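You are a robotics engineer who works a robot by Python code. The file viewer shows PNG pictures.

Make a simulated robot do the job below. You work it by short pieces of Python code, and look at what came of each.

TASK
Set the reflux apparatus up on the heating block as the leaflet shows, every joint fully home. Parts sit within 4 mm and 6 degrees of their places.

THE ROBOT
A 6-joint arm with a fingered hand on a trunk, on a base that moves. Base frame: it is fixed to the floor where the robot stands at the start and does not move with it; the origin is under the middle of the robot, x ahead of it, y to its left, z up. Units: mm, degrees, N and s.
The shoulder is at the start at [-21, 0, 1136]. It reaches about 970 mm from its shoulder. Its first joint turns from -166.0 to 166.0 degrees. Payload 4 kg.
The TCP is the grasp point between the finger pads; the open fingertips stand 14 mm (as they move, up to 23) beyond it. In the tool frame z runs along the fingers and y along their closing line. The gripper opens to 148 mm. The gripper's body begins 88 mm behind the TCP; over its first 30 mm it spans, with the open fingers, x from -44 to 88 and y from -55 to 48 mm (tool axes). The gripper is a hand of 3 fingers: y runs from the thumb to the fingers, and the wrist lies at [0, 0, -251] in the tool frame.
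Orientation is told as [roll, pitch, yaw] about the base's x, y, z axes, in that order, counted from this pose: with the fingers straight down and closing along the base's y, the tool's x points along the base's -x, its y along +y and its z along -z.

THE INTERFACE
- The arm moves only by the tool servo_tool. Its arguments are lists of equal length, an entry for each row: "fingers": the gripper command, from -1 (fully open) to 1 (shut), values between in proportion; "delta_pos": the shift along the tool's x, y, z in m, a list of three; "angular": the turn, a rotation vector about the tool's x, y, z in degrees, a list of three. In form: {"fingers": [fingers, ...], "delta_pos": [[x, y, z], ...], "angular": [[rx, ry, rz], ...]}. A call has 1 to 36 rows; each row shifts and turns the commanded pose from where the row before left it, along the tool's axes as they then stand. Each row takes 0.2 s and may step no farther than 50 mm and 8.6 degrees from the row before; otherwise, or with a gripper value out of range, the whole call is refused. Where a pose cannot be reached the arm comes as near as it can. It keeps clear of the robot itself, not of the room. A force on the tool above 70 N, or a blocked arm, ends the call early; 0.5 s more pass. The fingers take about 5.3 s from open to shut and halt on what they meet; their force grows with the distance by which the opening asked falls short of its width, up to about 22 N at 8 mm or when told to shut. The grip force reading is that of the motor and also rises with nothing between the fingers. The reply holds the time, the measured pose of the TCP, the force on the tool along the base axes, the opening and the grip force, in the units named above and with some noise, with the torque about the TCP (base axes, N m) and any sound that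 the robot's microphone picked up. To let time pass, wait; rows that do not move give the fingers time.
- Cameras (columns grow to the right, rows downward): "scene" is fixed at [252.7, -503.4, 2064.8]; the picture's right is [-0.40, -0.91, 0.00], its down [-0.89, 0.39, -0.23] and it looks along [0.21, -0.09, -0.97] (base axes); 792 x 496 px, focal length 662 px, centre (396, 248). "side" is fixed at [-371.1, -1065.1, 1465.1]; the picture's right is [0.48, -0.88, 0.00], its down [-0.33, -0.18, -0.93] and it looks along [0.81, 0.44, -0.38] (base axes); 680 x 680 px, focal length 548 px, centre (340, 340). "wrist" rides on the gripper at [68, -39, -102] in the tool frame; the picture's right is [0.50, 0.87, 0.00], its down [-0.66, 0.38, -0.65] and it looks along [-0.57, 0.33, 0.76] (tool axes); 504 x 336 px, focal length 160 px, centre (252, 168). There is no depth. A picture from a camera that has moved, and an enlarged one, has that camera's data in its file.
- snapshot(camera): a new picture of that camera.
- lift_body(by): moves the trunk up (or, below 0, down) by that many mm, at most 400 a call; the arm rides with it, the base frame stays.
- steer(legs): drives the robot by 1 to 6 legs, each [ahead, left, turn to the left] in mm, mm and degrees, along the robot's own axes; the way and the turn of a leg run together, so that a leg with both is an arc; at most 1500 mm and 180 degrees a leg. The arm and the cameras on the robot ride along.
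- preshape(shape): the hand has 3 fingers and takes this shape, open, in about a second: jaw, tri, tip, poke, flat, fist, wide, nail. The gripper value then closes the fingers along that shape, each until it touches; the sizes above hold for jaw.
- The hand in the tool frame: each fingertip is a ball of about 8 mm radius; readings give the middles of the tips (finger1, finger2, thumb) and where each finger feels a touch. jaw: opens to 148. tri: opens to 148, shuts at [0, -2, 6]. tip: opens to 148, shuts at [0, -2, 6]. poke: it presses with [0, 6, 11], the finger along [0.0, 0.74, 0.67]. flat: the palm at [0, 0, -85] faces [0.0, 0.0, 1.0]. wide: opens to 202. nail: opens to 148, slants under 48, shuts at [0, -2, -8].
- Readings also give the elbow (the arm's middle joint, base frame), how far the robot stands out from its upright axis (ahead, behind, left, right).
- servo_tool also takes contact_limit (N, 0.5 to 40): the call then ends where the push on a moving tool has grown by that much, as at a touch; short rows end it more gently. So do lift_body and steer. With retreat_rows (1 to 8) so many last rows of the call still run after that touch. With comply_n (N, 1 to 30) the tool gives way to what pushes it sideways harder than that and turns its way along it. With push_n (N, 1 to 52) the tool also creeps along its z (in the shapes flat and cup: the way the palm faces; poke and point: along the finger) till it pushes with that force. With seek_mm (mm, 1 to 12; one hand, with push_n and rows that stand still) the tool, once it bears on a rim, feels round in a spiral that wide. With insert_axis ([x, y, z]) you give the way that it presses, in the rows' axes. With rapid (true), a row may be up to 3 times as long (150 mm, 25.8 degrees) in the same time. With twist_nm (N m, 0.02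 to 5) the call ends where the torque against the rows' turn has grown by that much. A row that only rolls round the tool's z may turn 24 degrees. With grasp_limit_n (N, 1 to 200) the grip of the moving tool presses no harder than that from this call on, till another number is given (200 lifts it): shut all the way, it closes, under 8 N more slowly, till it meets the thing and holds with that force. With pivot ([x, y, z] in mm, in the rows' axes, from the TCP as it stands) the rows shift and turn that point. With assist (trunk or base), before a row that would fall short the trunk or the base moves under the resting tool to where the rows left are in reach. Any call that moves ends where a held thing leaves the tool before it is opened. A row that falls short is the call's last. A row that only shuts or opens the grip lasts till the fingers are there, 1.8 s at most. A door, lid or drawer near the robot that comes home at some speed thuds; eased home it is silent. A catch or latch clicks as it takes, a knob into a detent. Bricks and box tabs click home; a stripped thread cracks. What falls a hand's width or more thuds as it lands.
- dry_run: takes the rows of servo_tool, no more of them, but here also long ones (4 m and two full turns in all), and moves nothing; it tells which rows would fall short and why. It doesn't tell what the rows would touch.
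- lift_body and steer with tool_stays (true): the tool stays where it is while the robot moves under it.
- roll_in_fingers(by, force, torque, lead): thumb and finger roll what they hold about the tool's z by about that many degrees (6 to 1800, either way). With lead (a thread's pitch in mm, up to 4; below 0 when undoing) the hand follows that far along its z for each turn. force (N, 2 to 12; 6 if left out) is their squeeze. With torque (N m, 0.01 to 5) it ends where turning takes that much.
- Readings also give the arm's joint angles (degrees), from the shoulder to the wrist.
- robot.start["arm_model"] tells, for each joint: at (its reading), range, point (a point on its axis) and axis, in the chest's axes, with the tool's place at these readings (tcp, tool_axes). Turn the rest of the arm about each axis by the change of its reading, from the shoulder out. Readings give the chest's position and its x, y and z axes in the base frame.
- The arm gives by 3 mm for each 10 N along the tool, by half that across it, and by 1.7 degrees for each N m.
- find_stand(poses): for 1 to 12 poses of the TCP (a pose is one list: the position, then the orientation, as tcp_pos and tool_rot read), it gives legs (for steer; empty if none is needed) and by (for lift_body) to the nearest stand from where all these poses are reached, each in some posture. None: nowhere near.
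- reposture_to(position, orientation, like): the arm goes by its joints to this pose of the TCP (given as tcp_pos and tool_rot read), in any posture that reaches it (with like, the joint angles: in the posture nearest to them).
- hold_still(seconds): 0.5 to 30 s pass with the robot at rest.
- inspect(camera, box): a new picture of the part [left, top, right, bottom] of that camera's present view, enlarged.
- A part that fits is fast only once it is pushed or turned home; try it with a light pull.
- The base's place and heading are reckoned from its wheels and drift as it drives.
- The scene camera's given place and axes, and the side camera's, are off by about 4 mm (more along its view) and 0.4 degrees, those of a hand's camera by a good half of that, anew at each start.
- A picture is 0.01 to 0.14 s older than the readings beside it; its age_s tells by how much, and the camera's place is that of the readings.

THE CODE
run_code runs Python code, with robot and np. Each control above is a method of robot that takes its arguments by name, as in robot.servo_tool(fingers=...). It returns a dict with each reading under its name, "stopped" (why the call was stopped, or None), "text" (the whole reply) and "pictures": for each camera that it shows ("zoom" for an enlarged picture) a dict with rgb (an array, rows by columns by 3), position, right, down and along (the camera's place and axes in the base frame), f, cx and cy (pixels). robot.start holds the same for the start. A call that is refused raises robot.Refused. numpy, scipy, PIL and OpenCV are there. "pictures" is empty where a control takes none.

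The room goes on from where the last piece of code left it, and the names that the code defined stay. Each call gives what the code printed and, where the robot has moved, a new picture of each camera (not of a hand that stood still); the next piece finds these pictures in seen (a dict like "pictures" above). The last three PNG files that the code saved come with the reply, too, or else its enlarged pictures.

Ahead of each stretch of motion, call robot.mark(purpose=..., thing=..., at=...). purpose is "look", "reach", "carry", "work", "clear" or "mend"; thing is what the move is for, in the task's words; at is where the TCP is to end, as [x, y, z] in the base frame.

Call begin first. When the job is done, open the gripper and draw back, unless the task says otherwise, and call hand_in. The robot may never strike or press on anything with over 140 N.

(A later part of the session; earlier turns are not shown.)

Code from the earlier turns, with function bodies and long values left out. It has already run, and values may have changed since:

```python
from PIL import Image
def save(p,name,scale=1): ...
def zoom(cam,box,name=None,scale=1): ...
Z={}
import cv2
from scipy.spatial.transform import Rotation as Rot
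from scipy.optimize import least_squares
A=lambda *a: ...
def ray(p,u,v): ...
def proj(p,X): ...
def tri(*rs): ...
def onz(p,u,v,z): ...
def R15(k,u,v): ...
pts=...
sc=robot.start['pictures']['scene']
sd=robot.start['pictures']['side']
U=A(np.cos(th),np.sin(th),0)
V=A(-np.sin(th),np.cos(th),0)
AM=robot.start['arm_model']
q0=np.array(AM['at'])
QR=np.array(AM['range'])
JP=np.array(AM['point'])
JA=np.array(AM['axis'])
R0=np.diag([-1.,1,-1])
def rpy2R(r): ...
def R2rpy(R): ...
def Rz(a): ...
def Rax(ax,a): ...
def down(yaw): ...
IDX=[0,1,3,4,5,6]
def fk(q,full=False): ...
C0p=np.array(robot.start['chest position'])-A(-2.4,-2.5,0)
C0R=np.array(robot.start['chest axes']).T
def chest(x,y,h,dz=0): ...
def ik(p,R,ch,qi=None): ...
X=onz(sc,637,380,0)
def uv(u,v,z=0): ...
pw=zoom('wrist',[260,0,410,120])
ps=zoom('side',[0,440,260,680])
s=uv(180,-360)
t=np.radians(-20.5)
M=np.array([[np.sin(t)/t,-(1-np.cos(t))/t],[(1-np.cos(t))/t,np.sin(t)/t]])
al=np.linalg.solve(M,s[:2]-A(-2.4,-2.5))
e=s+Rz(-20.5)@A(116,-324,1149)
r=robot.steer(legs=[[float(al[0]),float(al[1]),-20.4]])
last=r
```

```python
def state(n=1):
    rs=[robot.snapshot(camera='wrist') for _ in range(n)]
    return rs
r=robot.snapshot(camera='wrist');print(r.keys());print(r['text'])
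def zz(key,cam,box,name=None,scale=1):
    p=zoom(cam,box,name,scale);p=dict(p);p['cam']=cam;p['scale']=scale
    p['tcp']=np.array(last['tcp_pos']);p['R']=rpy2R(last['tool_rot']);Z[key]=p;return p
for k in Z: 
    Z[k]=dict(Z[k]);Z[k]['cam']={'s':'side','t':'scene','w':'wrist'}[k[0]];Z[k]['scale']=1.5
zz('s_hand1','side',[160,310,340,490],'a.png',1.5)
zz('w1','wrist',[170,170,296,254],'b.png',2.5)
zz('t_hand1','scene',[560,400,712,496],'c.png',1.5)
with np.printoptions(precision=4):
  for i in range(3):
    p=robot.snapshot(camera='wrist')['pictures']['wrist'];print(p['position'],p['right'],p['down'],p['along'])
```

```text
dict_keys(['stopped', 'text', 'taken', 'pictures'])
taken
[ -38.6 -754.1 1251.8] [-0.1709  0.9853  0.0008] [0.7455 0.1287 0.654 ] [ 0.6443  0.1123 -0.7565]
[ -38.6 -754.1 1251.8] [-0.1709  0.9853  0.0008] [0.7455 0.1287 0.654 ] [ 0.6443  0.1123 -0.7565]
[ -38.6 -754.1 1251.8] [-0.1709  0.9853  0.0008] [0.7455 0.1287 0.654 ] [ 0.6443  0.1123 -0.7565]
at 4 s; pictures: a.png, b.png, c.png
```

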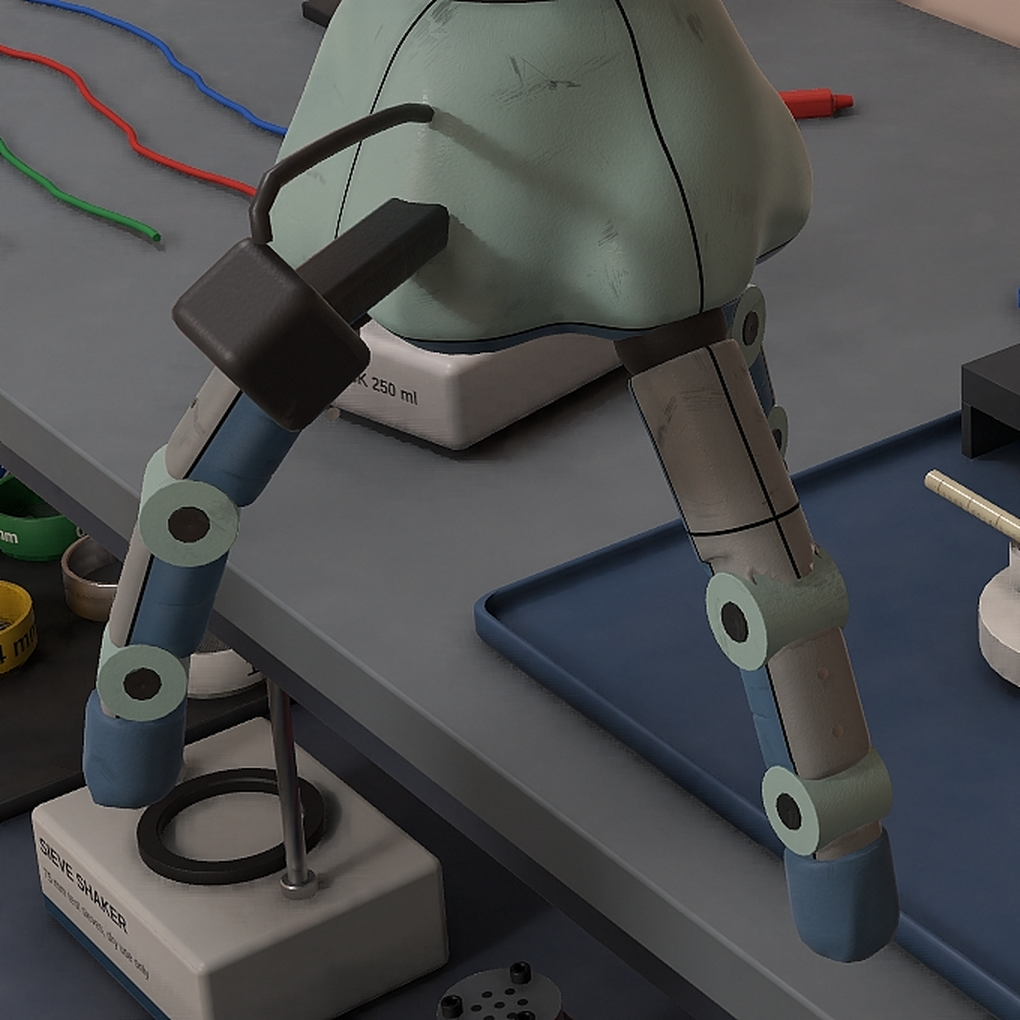

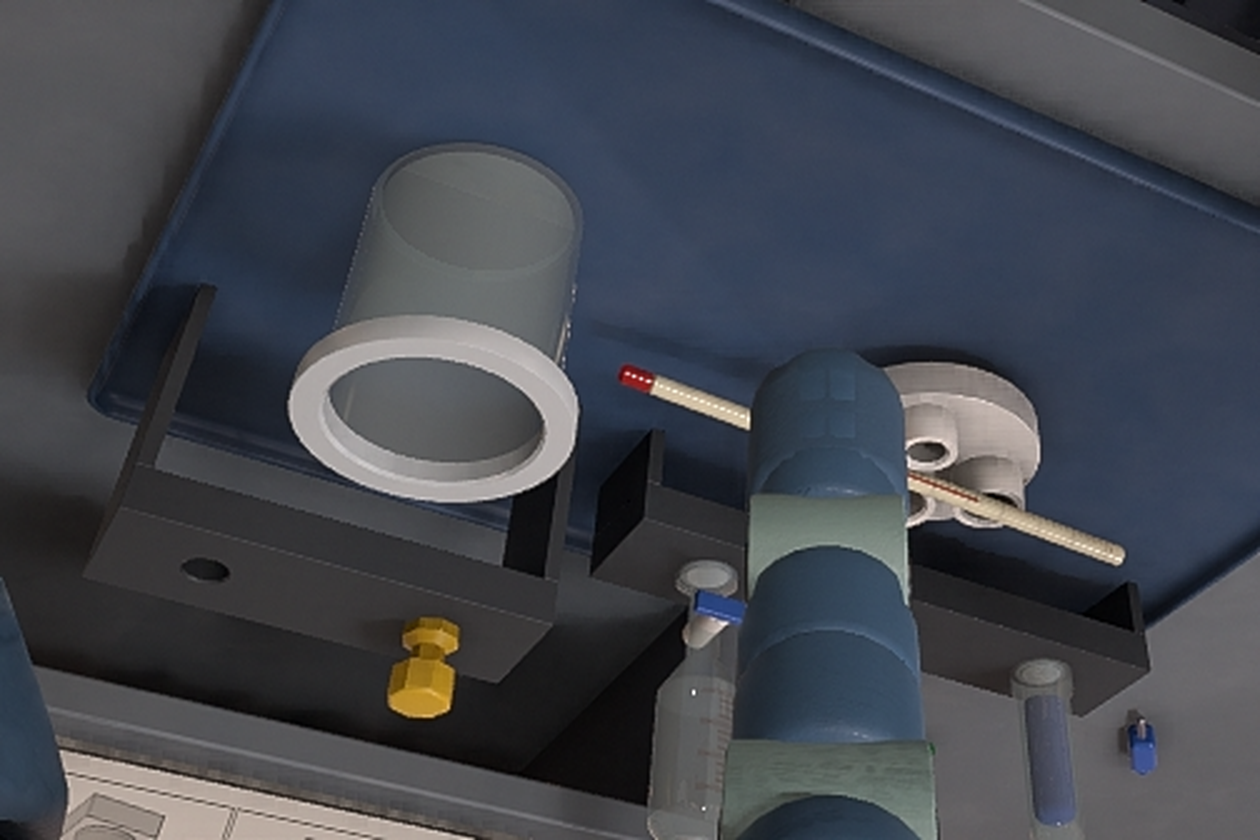

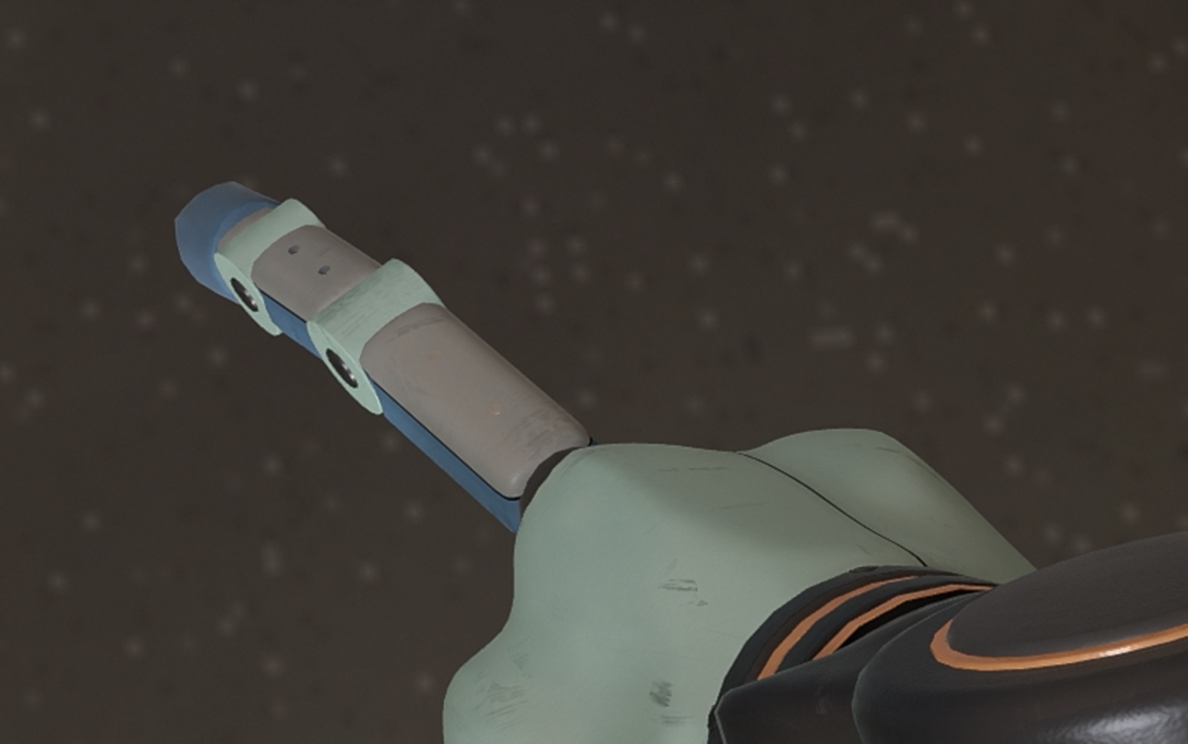

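```python
p=zoom('side',[570,330,665,425])
src=np.float32([[309,280],[782,424],[599,865],[136,697]])/1.5
dst=np.float32([[50,50],[950,50],[950,950],[50,950]])
H=cv2.getPerspectiveTransform(src,dst)
im=cv2.warpPerspective(np.asarray(p['rgb']).astype('uint8'),H,(1000,1000),flags=cv2.INTER_CUBIC)
cv2.line(im,(500,0),(500,1000),(0,255,0),1);cv2.line(im,(0,500),(1000,500),(0,255,0),1)
Image.fromarray(im).save('a.png')
p=zoom('scene',[455,0,525,56]);g=np.asarray(p['rgb']).astype(float);g=np.clip((g-90)*2.8,0,255)
Image.fromarray(g.astype('uint8')).resize((1188,744),Image.LANCZOS).save('b.png')
zz('w1f','wrist',[0,0,504,336],'c.png',2.5)
```

```text
at 4 s; pictures: a.png, b.png, c.png
```

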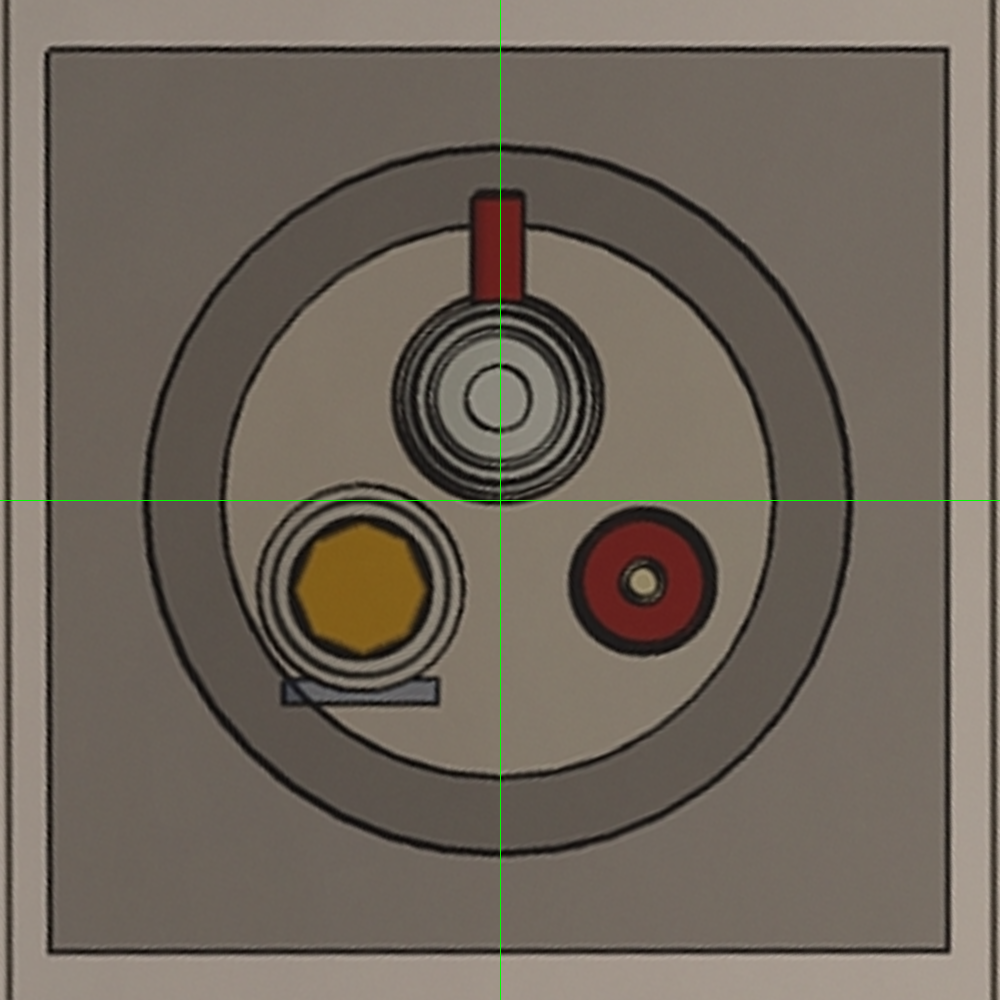

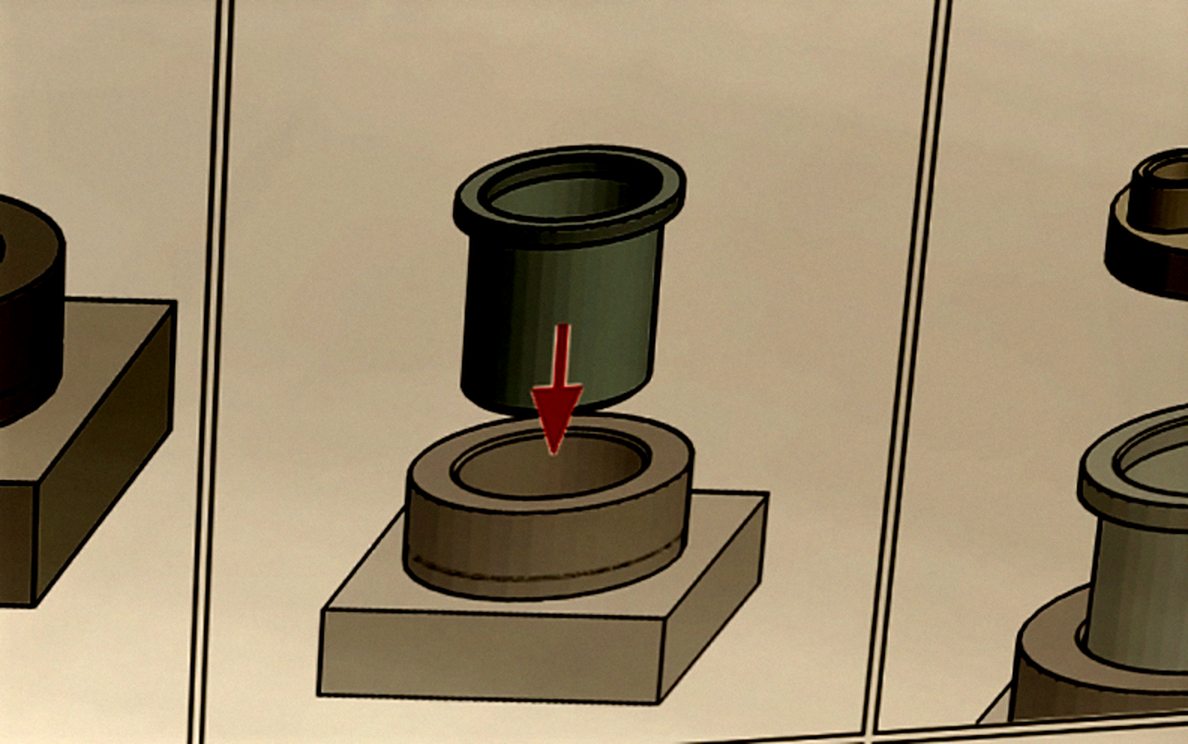

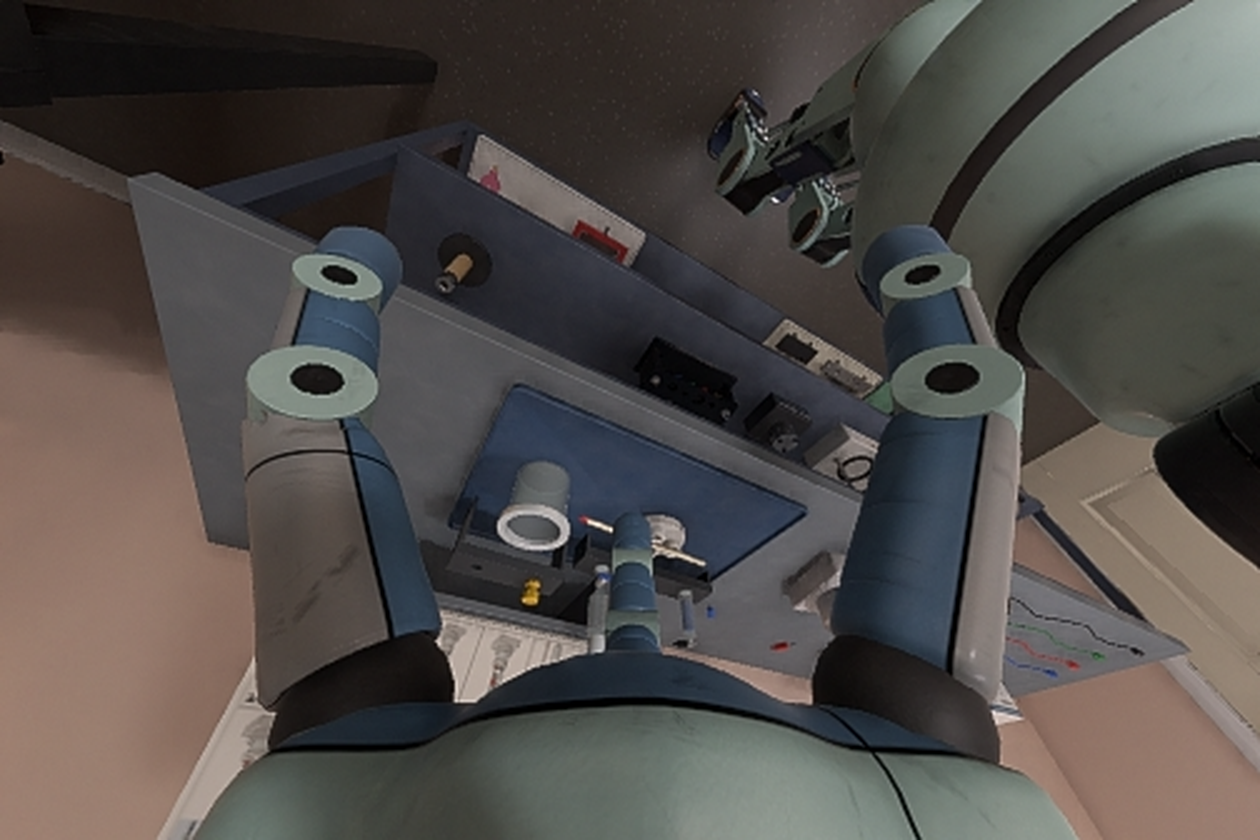

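```python
from scipy.spatial.transform import Slerp
from scipy.ndimage import gaussian_filter1d
G=[-1.0]
def cur(): return np.array(last['tcp_pos'],float),rpy2R(last['tool_rot'])
def short(r):
    ks=['stopped','time_s','tcp_pos','tool_rot','ft_force','wrist_torque','grip_width','finger_force','fingertips','joint angles']
    skip=set(ks)|{'text','pictures','shape','elbow','trunk travel left (down, up)','robot x, y, heading','stands out','chest position','chest axes'}
    print('; '.join(f'{k}={r[k]}' for k in ks if k in r),{k:v for k,v in r.items() if k not in skip})
def plan(wps,v=250,w=36,blend=25,start=None,acc=0.5):
    p0,Ra=start if start is not None else cur()
    Ps=[p0]+[np.asarray(a[0],float) for a in wps];Rs=[Ra]
    for a in wps: Rs.append(Rs[-1] if a[1] is None else a[1])
    T=[0]
    for i,a in enumerate(wps):
        vi=a[2] if len(a)>2 else v
        T.append(T[-1]+max(np.linalg.norm(Ps[i+1]-Ps[i])/vi,np.degrees(Rot.from_matrix(Rs[i].T@Rs[i+1]).magnitude())/w,0.02))
    sl=Slerp(T,Rot.from_matrix(Rs));Ps=np.array(Ps)
    n=max(1,int(np.ceil((T[-1]+acc)/0.2-1e-6)));out=[]
    for k in range(1,n+1):
        t=k/n*(T[-1]+acc);ts=np.clip(np.linspace(t-acc,t,21),0,T[-1])
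        out.append((np.array([np.interp(ts,T,Ps[:,j]).mean() for j in range(3)]),sl(ts).mean().as_matrix()))
    return out
def rows(path,start=None):
    p,R=start if start is not None else cur();dp=[];an=[]
    for q,S in path:
        dp.append((R.T@(q-p)/1000).tolist());an.append(np.degrees(Rot.from_matrix(R.T@S).as_rotvec()).tolist());p,R=q,S
    return dp,an
LOG=[]
def servo(f,dp,an,quiet=False,**kw):
    global last
    r=robot.servo_tool(fingers=[float(x) for x in f],delta_pos=dp,angular=an,**kw);last=r;G[0]=float(f[-1])
    LOG.append({k:v for k,v in r.items() if k!='pictures'})
    if not quiet: short(r)
    return r
def go(wps,g=None,v=220,w=36,acc=0.5,quiet=False,start=None,**kw):
    path=plan(wps,v,w,acc=acc,start=start);dp,an=rows(path,start)
    f=[G[0] if g is None else g]*len(dp) if not callable(g) else [g(i,len(dp),path[i][0]) for i in range(len(dp))]
    for i in range(0,len(dp),36):
        r=servo(f[i:i+36],dp[i:i+36],an[i:i+36],quiet,**kw)
        if r['stopped']: break
    return r
def dry(wps,v=220,w=36,acc=.5):
    dp,an=rows(plan(wps,v,w,acc=acc));print(len(dp),robot.dry_run(fingers=[G[0]]*len(dp),delta_pos=dp,angular=an)['text'])
def still(n,g=None,**kw): return servo([G[0] if g is None else g]*n,[[0,0,0]]*n,[[0,0,0]]*n,**kw)
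tgt=A(394,-803,1030)
robot.mark(purpose='reach',thing='reaction vessel',at=[395,-804,962])
r=go([(tgt,down(-95))])
zz('s_hand2','side',[340,290,520,470],'a.png',1.5)
zz('w2','wrist',[0,0,504,336],'b.png',2.5)
zz('t_hand2','scene',[430,170,630,295],'c.png',1.5)
```

```text
stopped=None; time_s=7.1; tcp_pos=[393.2, -804.0, 1029.6]; tool_rot=[-0.1, -0.1, -95.1]; ft_force=[0.3, -0.2, -0.4]; wrist_torque=[-0.01, 0.0, 0.0]; grip_width=147.7; finger_force=0.0; fingertips=[[71.0, 40.8, 5.4], [-71.9, 41.5, 5.9], [0.6, -82.2, 6.3]]; joint angles=[29.3, 27.7, 0.0, 87.1, 3.9, 59.2, -46.2] {"joints allow a turn about the tool's z of": [210.0, -120.0]}
at 7 s; pictures: scene, wrist, side, a.png, b.png, c.png
```

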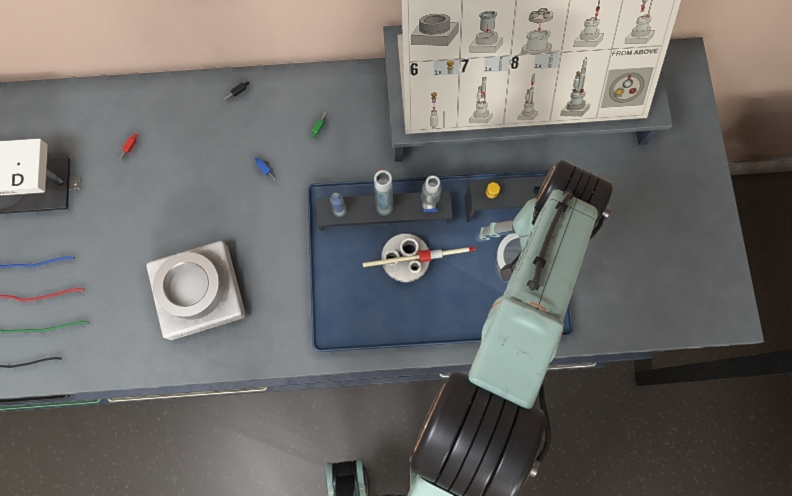

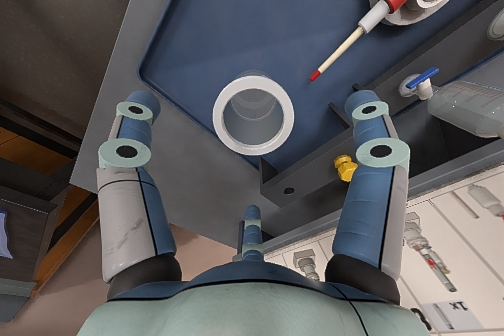

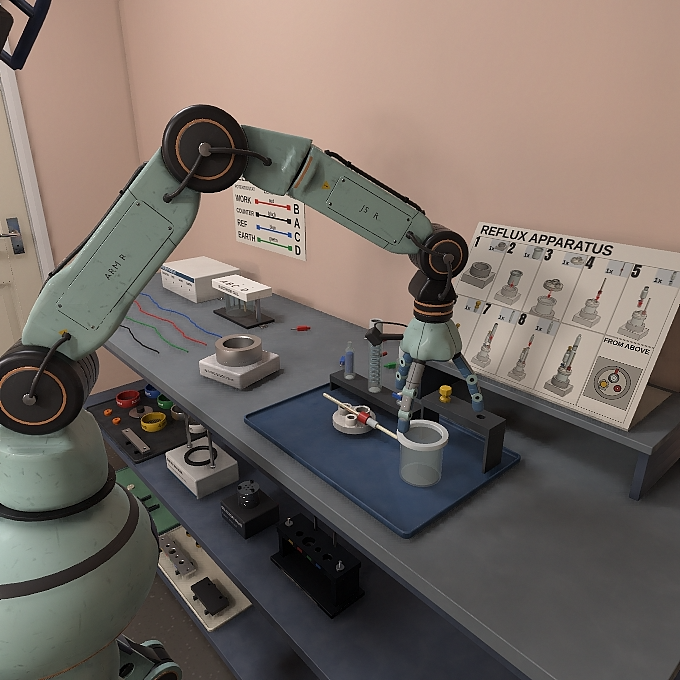

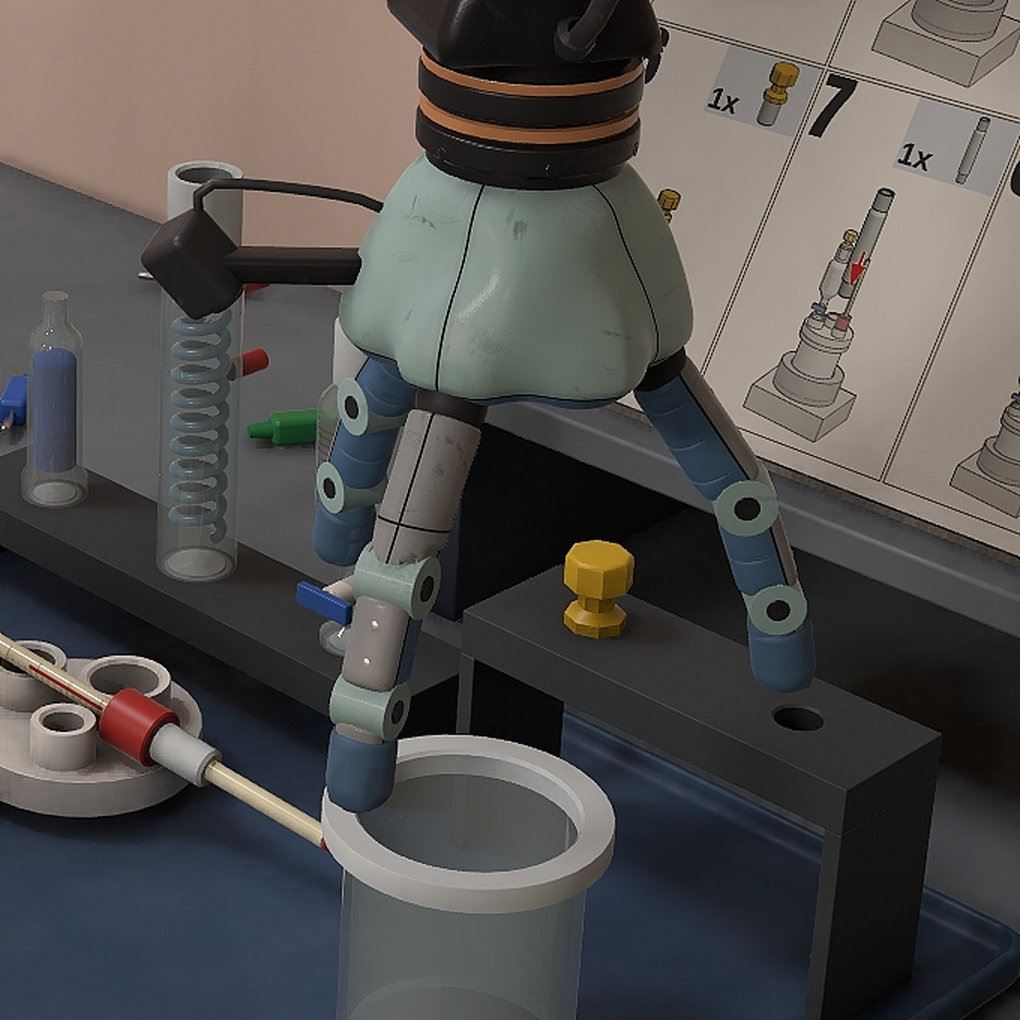

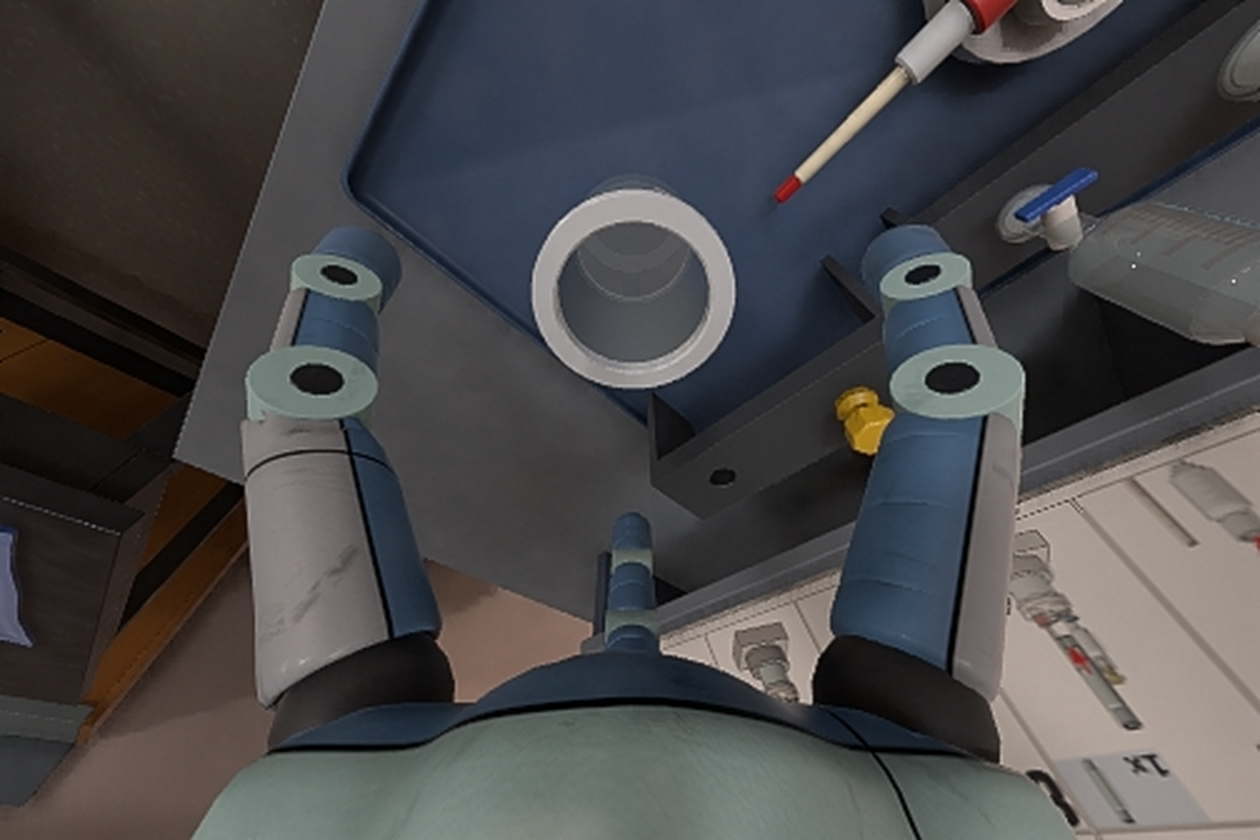

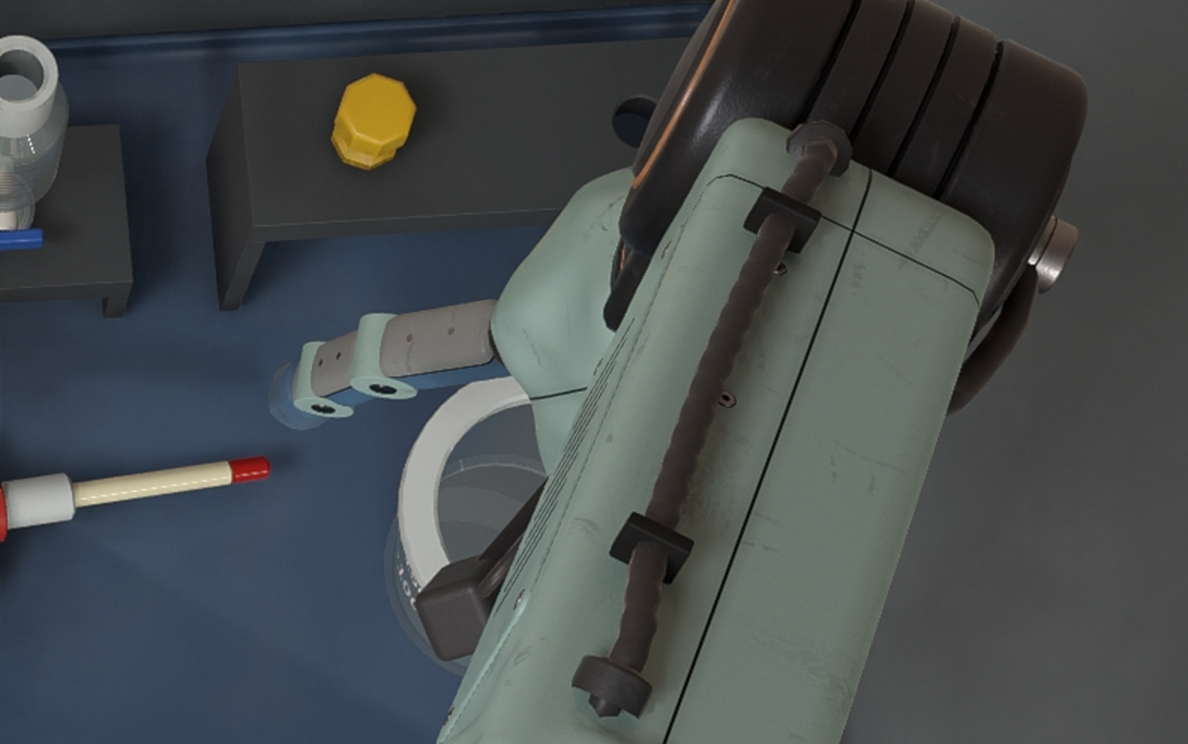

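```python
zz('w2a','wrist',[190,60,400,215],'a.png',2.5)
zz('w2b','wrist',[300,0,470,113],'b.png',2.5)
print(last['text'])
```

```text
time_s: 7.1
tcp_pos: [393.2, -804.0, 1029.6]
tool_rot: [-0.1, -0.1, -95.1]
ft_force: [0.3, -0.2, -0.4]
wrist_torque: [-0.01, 0.0, 0.0]
grip_width: 147.7
finger_force: 0.0
shape: jaw
fingertips: [[71.0, 40.8, 5.4], [-71.9, 41.5, 5.9], [0.6, -82.2, 6.3]]
joint angles: [29.3, 27.7, 0.0, 87.1, 3.9, 59.2, -46.2]
elbow: [193.7, -558.9, 1426.0]
joints allow a turn about the tool's z of: [210.0, -120.0]
trunk travel left (down, up): [-284.0, 33.0]
robot x, y, heading: [43.6, -390.5, -20.2]
stands out: [538.0, 270.0, 358.0, 333.0]
chest position: [-2.0, -378.2, 1139.9]
chest axes: [[0.9317, -0.3424, -0.1214], [0.3449, 0.9386, 0.0], [0.114, -0.0419, 0.9926]]
at 7 s; pictures: a.png, b.png
```

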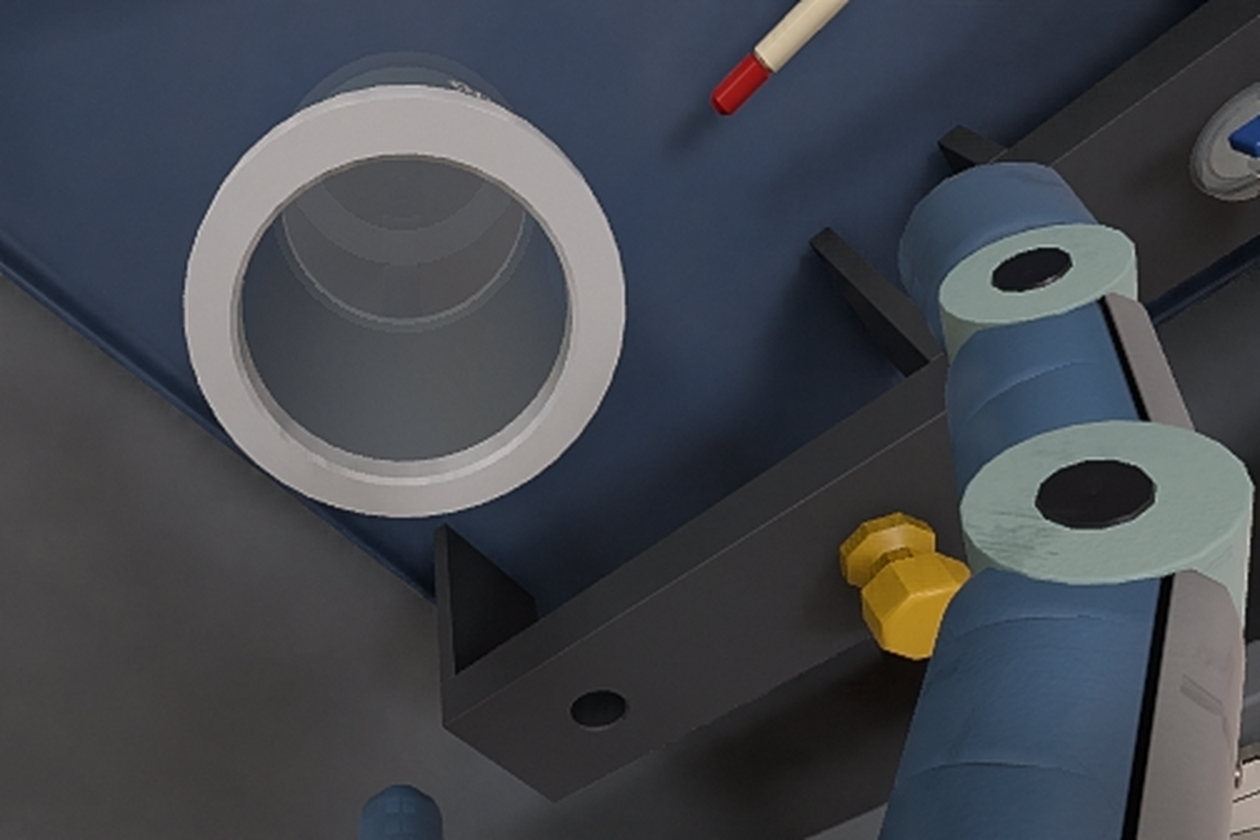

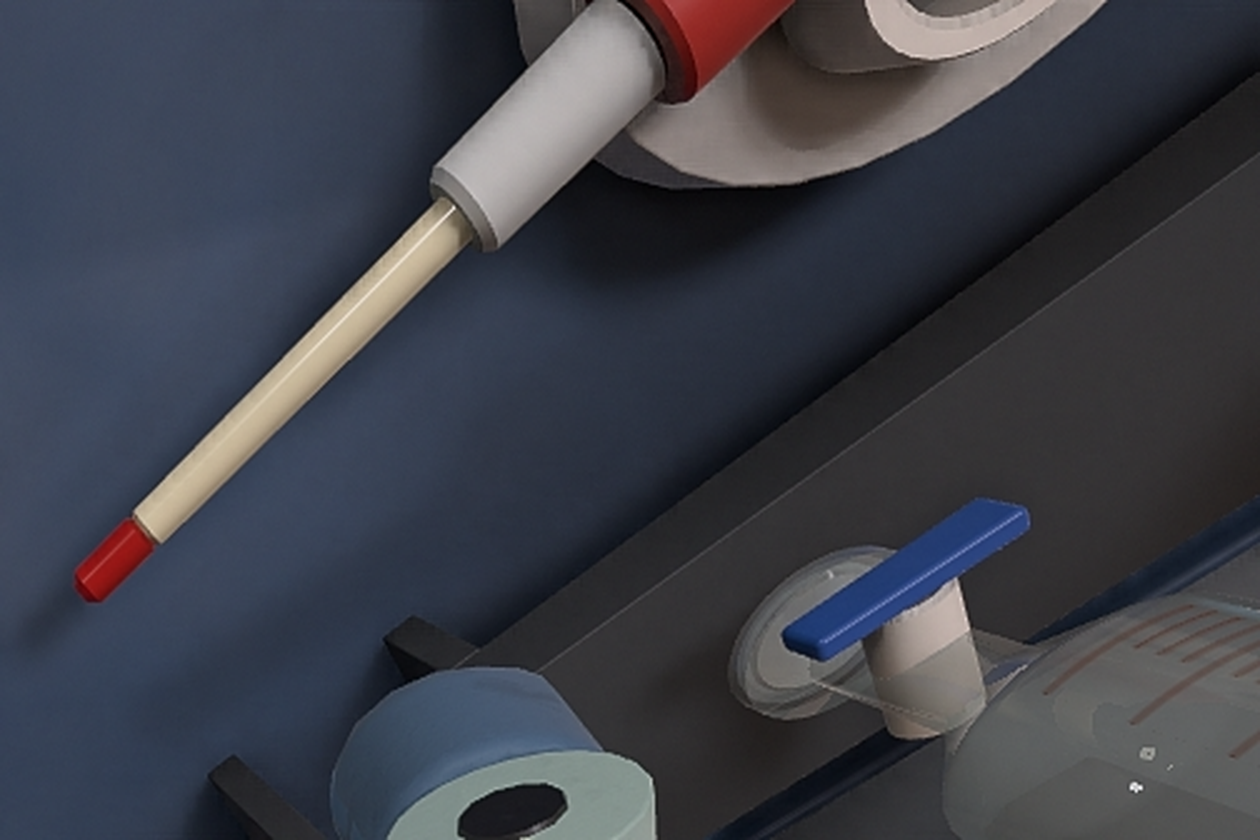

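```python
OBS=[]
for k,(a,b) in pts.items():
    if k in('th_redtip0','th_cone_end'): OBS.append((k,*a));continue
    if k.startswith('blk_') and k!='blk_top': continue
    if k.endswith('_base') or k=='ves_bot': continue
    OBS+= [(k,*a),(k,*b)]
OBS+=[('rack2_FR','w1',122,505),('rack2_BR','w1',84,575),('rack2_FL','w1',554,624),('rack2_BL','w1',497,683),('hole','w1',206,570),('rack2_foot','w1',200,285),('rack1_FR','w1',644,514),('rack1_FL','w1',1152,671),('stop_top','w1',420,700),('th_redtip0','w1',653,383),('th_top','w1',1122,556),('neck_small','w1',928,452),
('rack2_FR','w2a',443,725),('rack2_BR','w2a',555,802),('hole','w2a',599,709),('rack2_foot','w2a',434,532),('th_redtip0','w2b',146,529),('th_cone_end','w2b',459,212),
('rack2_footL','w2b',233,755),('rack2_footL','t_rack2',199,602),('rack1_footR','w2b',384,641),('rack1_footR','t_rack2',53,611),('rack1_footR','w1',651,431)]
HM=[('s_hand0',0,-1,(94,643),(63,811)),('s_hand0',2,1,(660,638),(736,803)),
('s_hand1',0,-1,(189,524),(141,683)),('s_hand1',2,1,(734,621),(789,811)),('s_hand1',1,1,(750,324),None),
('t_hand1',1,-1,(342,368),(244,294)),
('s_hand2',0,-1,(351,406),(329,487)),('s_hand2',2,-1,(426,587),(397,711)),('s_hand2',1,1,(747,509),(778,610)),
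('t_hand2',0,-1,(383,388),(323,408)),('w2',2,1,(317,378),(339,274)),('w2a',0,-1,(1095,494),(1032,269))]
Z['s_hand0']['tcp']=np.array(robot.start['tcp_pos']);Z['s_hand0']['R']=rpy2R(robot.start['tool_rot']);Z['s_hand0']['nodrift']=True
CAL=np.zeros(21)
def cal(p,c=None):
    c=CAL if c is None else c
    i={'scene':0,'side':6,'wrist':12}[p['cam']]
    M=np.array([p['right'],p['down'],p['along']],float).T
    pos=np.array(p['position'],float)+M@c[i:i+3];M=M@Rot.from_rotvec(np.radians(c[i+3:i+6])).as_matrix()
    if i<12 and not p.get('nodrift'):
        o=A(44,-390,0);Q=Rz(c[20]);pos=o+Q@(pos-o)+A(c[18],c[19],0);M=Q@M
    q=dict(p);q.update(position=pos,right=M[:,0],down=M[:,1],along=M[:,2]);return q
def RR(k,u,v): p=Z[k];return ray(cal(p),u/p['scale'],v/p['scale'])
FAZ=np.radians([29.9,150.0,270.4])
def bundle(verbose=True):
    global CAL,PW,HP
    names=sorted({o[0] for o in OBS})
    X0=np.array([tri(*[RR(*o[1:]) for o in OBS if o[0]==n])[0] for n in names])
    sig=np.array([4,4,8,.4,.4,.4]*2+[2.2,2.2,3,.22,.22,.22]+[10,10,1.])
    def f(x,det=False):
        c=x[:21];h=x[21:27].reshape(2,3);hd=x[27:45].reshape(3,2,3);X=dict(zip(names,x[45:].reshape(-1,3)))
        C={k:cal(Z[k],c) for k in {o[1] for o in OBS}|{m[0] for m in HM}};res=[];D=[]
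        def add(n,k,P,u,v):
            p=C[k];z=(P-p['position'])@p['along'];mm=z/p['f']/p['scale']
            e=(proj(p,P)*p['scale']-A(u,v))*mm
            s=np.hypot(1.2*mm,0.001*z if (p['cam']=='wrist' and n[0]!='#') else (0.25 if n[0]=='#' and p['cam']!='wrist' else 0));res.extend(e/s);D.append((n,k,e))
        for n,k,u,v in OBS: add(n,k,X[n],u,v)
        for k,fi,sg,*uvs in HM:
            a=FAZ[fi];er=A(np.cos(a),np.sin(a),0);et=A(-np.sin(a),np.cos(a),0)
            for j,w in enumerate(uvs):
                if w is None: continue
                add(f'#{fi}{j}',k,Z[k]['tcp']+Z[k]['R']@(er*h[j,0]+et*sg*h[j,2]+A(0,0,h[j,1])+hd[fi,j]),*w)
        res.extend(c/sig);res.extend(hd.ravel()/0.3)
        zs=np.array([X[n][2] for n in('rack2_FL','rack2_FR','rack2_BL','rack2_BR','hole')]);res.extend((zs-zs.mean())/0.05)
        res.append((X['rack1_FL'][2]-X['rack1_FR'][2])/.05);res.extend((X['rack2_FR']-X['rack2_foot'])[:2]/.05);res.extend((X['rack2_FL']-X['rack2_footL'])[:2]/.05)
        res.append((X['rack2_foot'][2]-X['rack2_footL'][2])/.05);res.append((X['rack2_foot'][2]-X['rack1_footR'][2])/.05)
        return D if det else np.array(res)
    s=least_squares(f,np.r_[CAL,70,-42,9,80,-15,9,np.zeros(18),X0.ravel()],loss='soft_l1')
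    CAL=s.x[:21];HP=s.x[21:27];PW=dict(zip(names,s.x[45:].reshape(-1,3)))
    print('cost',s.cost,'n',len(s.fun)-len(s.x));print(CAL,HP)
    if verbose:
        for n,k,e in f(s.x,True):
            if np.linalg.norm(e)>0.5: print('  res',n,k,e)
        for n in names: print(n,PW[n])
bundle()
```

```text
cost 26.46466349525208 n 108
[-0.93  0.41  7.8   0.    0.08 -0.05 -0.34 -2.79  6.86 -0.03 -0.16  0.2  -1.29 -1.35 -2.08  0.12 -0.11 -0.06 -2.04  0.66  0.03] [ 66.24 -48.61   8.86  78.05 -16.71   8.07]
  res th_cone_end t_lid [-0.05  0.72]
  res rack2_FR w1 [0.02 0.51]
  res rack2_BL w1 [ 0.59 -0.42]
  res hole w1 [0.58 0.05]
  res rack2_foot w1 [ 1.47 -0.61]
  res rack1_FR w1 [0.29 1.21]
  res rack1_FL w1 [-1.04 -0.65]
  res stop_top w1 [0.05 0.76]
  res th_redtip0 w1 [-0.27  0.55]
  res th_top w1 [-0.77 -0.37]
  res neck_small w1 [-0.19  0.8 ]
  res rack2_BR w2a [-0.55 -0.27]
  res rack2_foot w2a [-0.26 -0.55]
  res rack1_footR w1 [ 0.45 -1.15]
blk_top [ 577.51 -261.97  962.6 ]
cond_top [ 575.63 -624.38 1082.66]
dry_top [ 603.86 -549.66 1010.26]
fun_top [ 547.95 -699.25 1050.74]
hole [ 484.38 -872.43  976.21]
neck_big [ 492.92 -636.18  922.41]
neck_mid [ 488.52 -599.81  922.71]
neck_small [ 456.82 -630.48  922.76]
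rack1_FL [ 594.24 -503.85  926.17]
rack1_FR [ 511.24 -727.94  926.17]
rack1_footR [ 511.45 -728.28  887.15]
rack2_BL [ 547.05 -773.63  976.22]
rack2_BR [ 495.35 -913.55  976.21]
rack2_FL [ 500.82 -756.47  976.22]
rack2_FR [ 449.01 -896.31  976.21]
rack2_foot [ 449.01 -896.32  887.15]
rack2_footL [ 500.82 -756.47  887.14]
stop_top [ 512.05 -797.47 1001.73]
th_cone_end [ 459.27 -685.47  919.43]
th_redtip0 [ 449.05 -732.8   910.45]
th_top [ 493.82 -548.29  933.78]
ves_top [ 391.85 -799.77  971.59]
at 7 s; pictures: none, as the robot has not moved
```

```python
from scipy.ndimage import map_coordinates,gaussian_filter
def circ(c,r,a,n=None):
    if n is None: e1,e2=A(1,0,0),A(0,1,0)
    else:
        n=n/np.linalg.norm(n);e1=np.cross(A(0,1,0),n) if abs(n[1])<.9 else np.cross(A(1,0,0),n);e1/=np.linalg.norm(e1);e2=np.cross(n,e1)
    return np.asarray(c)+r*(np.cos(a)[:,None]*e1+np.sin(a)[:,None]*e2)
def edges(p,uv,nr,win,thr=2.0):
    img=gaussian_filter(np.asarray(p['rgb']).astype(float),(0.8,0.8,0));s=np.arange(-win,win+.01,.25)
    xs=uv[:,0,None]+nr[:,0,None]*s;ys=uv[:,1,None]+nr[:,1,None]*s
    pr=np.stack([map_coordinates(img[...,c],[ys-.5,xs-.5],order=2,mode='nearest') for c in range(3)],-1)
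    g=np.linalg.norm(np.gradient(pr,axis=1),axis=-1)*4;i=g.argmax(1);k=np.arange(len(uv))
    ok=(g[k,i]>thr)&(i>0)&(i<len(s)-1)&(uv[:,0]>2)&(uv[:,1]>2)&(uv[:,0]<img.shape[1]-2)&(uv[:,1]<img.shape[0]-2)
    return np.stack([xs[k,i],ys[k,i]],-1),ok
def fitc(keys,c,r,fixz=False,fixr=False,wins=(1.5,.8,.5),show=None):
    c=np.array(c,float);a=np.linspace(0,2*np.pi,120,endpoint=False);x=np.r_[c,r];free=[0,1]+([] if fixz else [2])+([] if fixr else [3])
    for wmm in wins:
        E=[]
        for k in keys:
            p=cal(Z[k]);mm=((x[:3]-p['position'])@p['along'])/p['f'];uv=proj(p,circ(x[:3],x[3],a));t=proj(p,circ(x[:3],x[3],a+.01))-uv
            nr=np.stack([t[:,1],-t[:,0]],-1);nr/=np.linalg.norm(nr,axis=1)[:,None]
            e,ok=edges(p,uv,nr,max(wmm/mm,1.5));E.append((p,e,ok,nr,mm))
        def f(y):
            z=x.copy();z[free]=y
            return np.concatenate([(((proj(p,circ(z[:3],z[3],a))-e)*nr).sum(1)*mm)[ok] for p,e,ok,nr,mm in E])
        s=least_squares(f,x[free],loss='cauchy',f_scale=.12);x[free]=s.x
    print('circle',keys,x,'med res %.2f'%np.median(abs(s.fun)),'n',len(s.fun))
    return x[:3],x[3]
def over(k,name,circs=(),ptsl=(),lines=()):
    p=cal(Z[k]);s=p['scale'];im=cv2.resize(np.asarray(p['rgb']).astype('uint8'),None,fx=s,fy=s,interpolation=cv2.INTER_CUBIC)
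    for c in circs:
        for q in proj(p,circ(c[0],c[1],np.linspace(0,6.283,48),*c[2:]))*s: cv2.circle(im,(int(q[0]),int(q[1])),1,(0,255,0),-1)
    for P in ptsl:
        q=proj(p,P)*s;cv2.drawMarker(im,(int(q[0]),int(q[1])),(255,0,255),0,12,1)
    for a_,b_ in lines:
        q=proj(p,a_)*s;w=proj(p,b_)*s;cv2.line(im,(int(q[0]),int(q[1])),(int(w[0]),int(w[1])),(0,255,255),1)
    Image.fromarray(im).save(name)
ves,rv=fitc(['w2a','s_ves','t_ves'],PW['ves_top'],43)
fitc(['w2a'],ves,rv,fixz=True)
fitc(['s_ves','t_ves'],ves,rv)
fitc(['w2a','s_ves','t_ves'],ves,33.8);fitc(['s_ves','t_ves'],ves-A(0,0,8),32)
fitc(['s_ves','t_ves'],A(ves[0],ves[1],887.5),36)
blk,rb=fitc(['s_blk','t_blk'],PW['blk_top'],55)
fitc(['s_blk','t_blk'],blk,38.8);fitc(['s_blk','t_blk'],blk-A(0,0,2),36.8)
fitc(['t_blk'],blk-A(0,0,30),36.8,fixr=True,fixz=True)
over('t_blk','a.png',[(blk,55),(blk,38.8),(blk-A(0,0,30),36.8)])
over('w2a','b.png',[(ves,rv),(ves,34)])
```

```text
circle ['w2a', 's_ves', 't_ves'] [ 392.06 -799.66  972.6    42.67] med res 0.12 n 326
circle ['w2a'] [ 392.2  -799.86  972.6    42.83] med res 0.01 n 104
circle ['s_ves', 't_ves'] [ 392.12 -799.63  972.53   42.61] med res 0.09 n 223
circle ['w2a', 's_ves', 't_ves'] [ 392.04 -799.66  971.42   32.82] med res 0.11 n 329
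circle ['s_ves', 't_ves'] [ 392.16 -799.9   964.67   32.54] med res 0.13 n 178
circle ['s_ves', 't_ves'] [ 392.05 -799.58  889.6    35.89] med res 0.05 n 192
circle ['s_blk', 't_blk'] [ 577.43 -262.07  963.29   54.62] med res 0.10 n 234
circle ['s_blk', 't_blk'] [ 577.34 -262.16  963.4    38.41] med res 0.09 n 238
circle ['s_blk', 't_blk'] [ 577.27 -262.17  961.36   36.47] med res 0.09 n 201
circle ['t_blk'] [ 576.97 -262.32  933.29   36.8 ] med res 0.09 n 57
at 7 s; pictures: a.png, b.png
```

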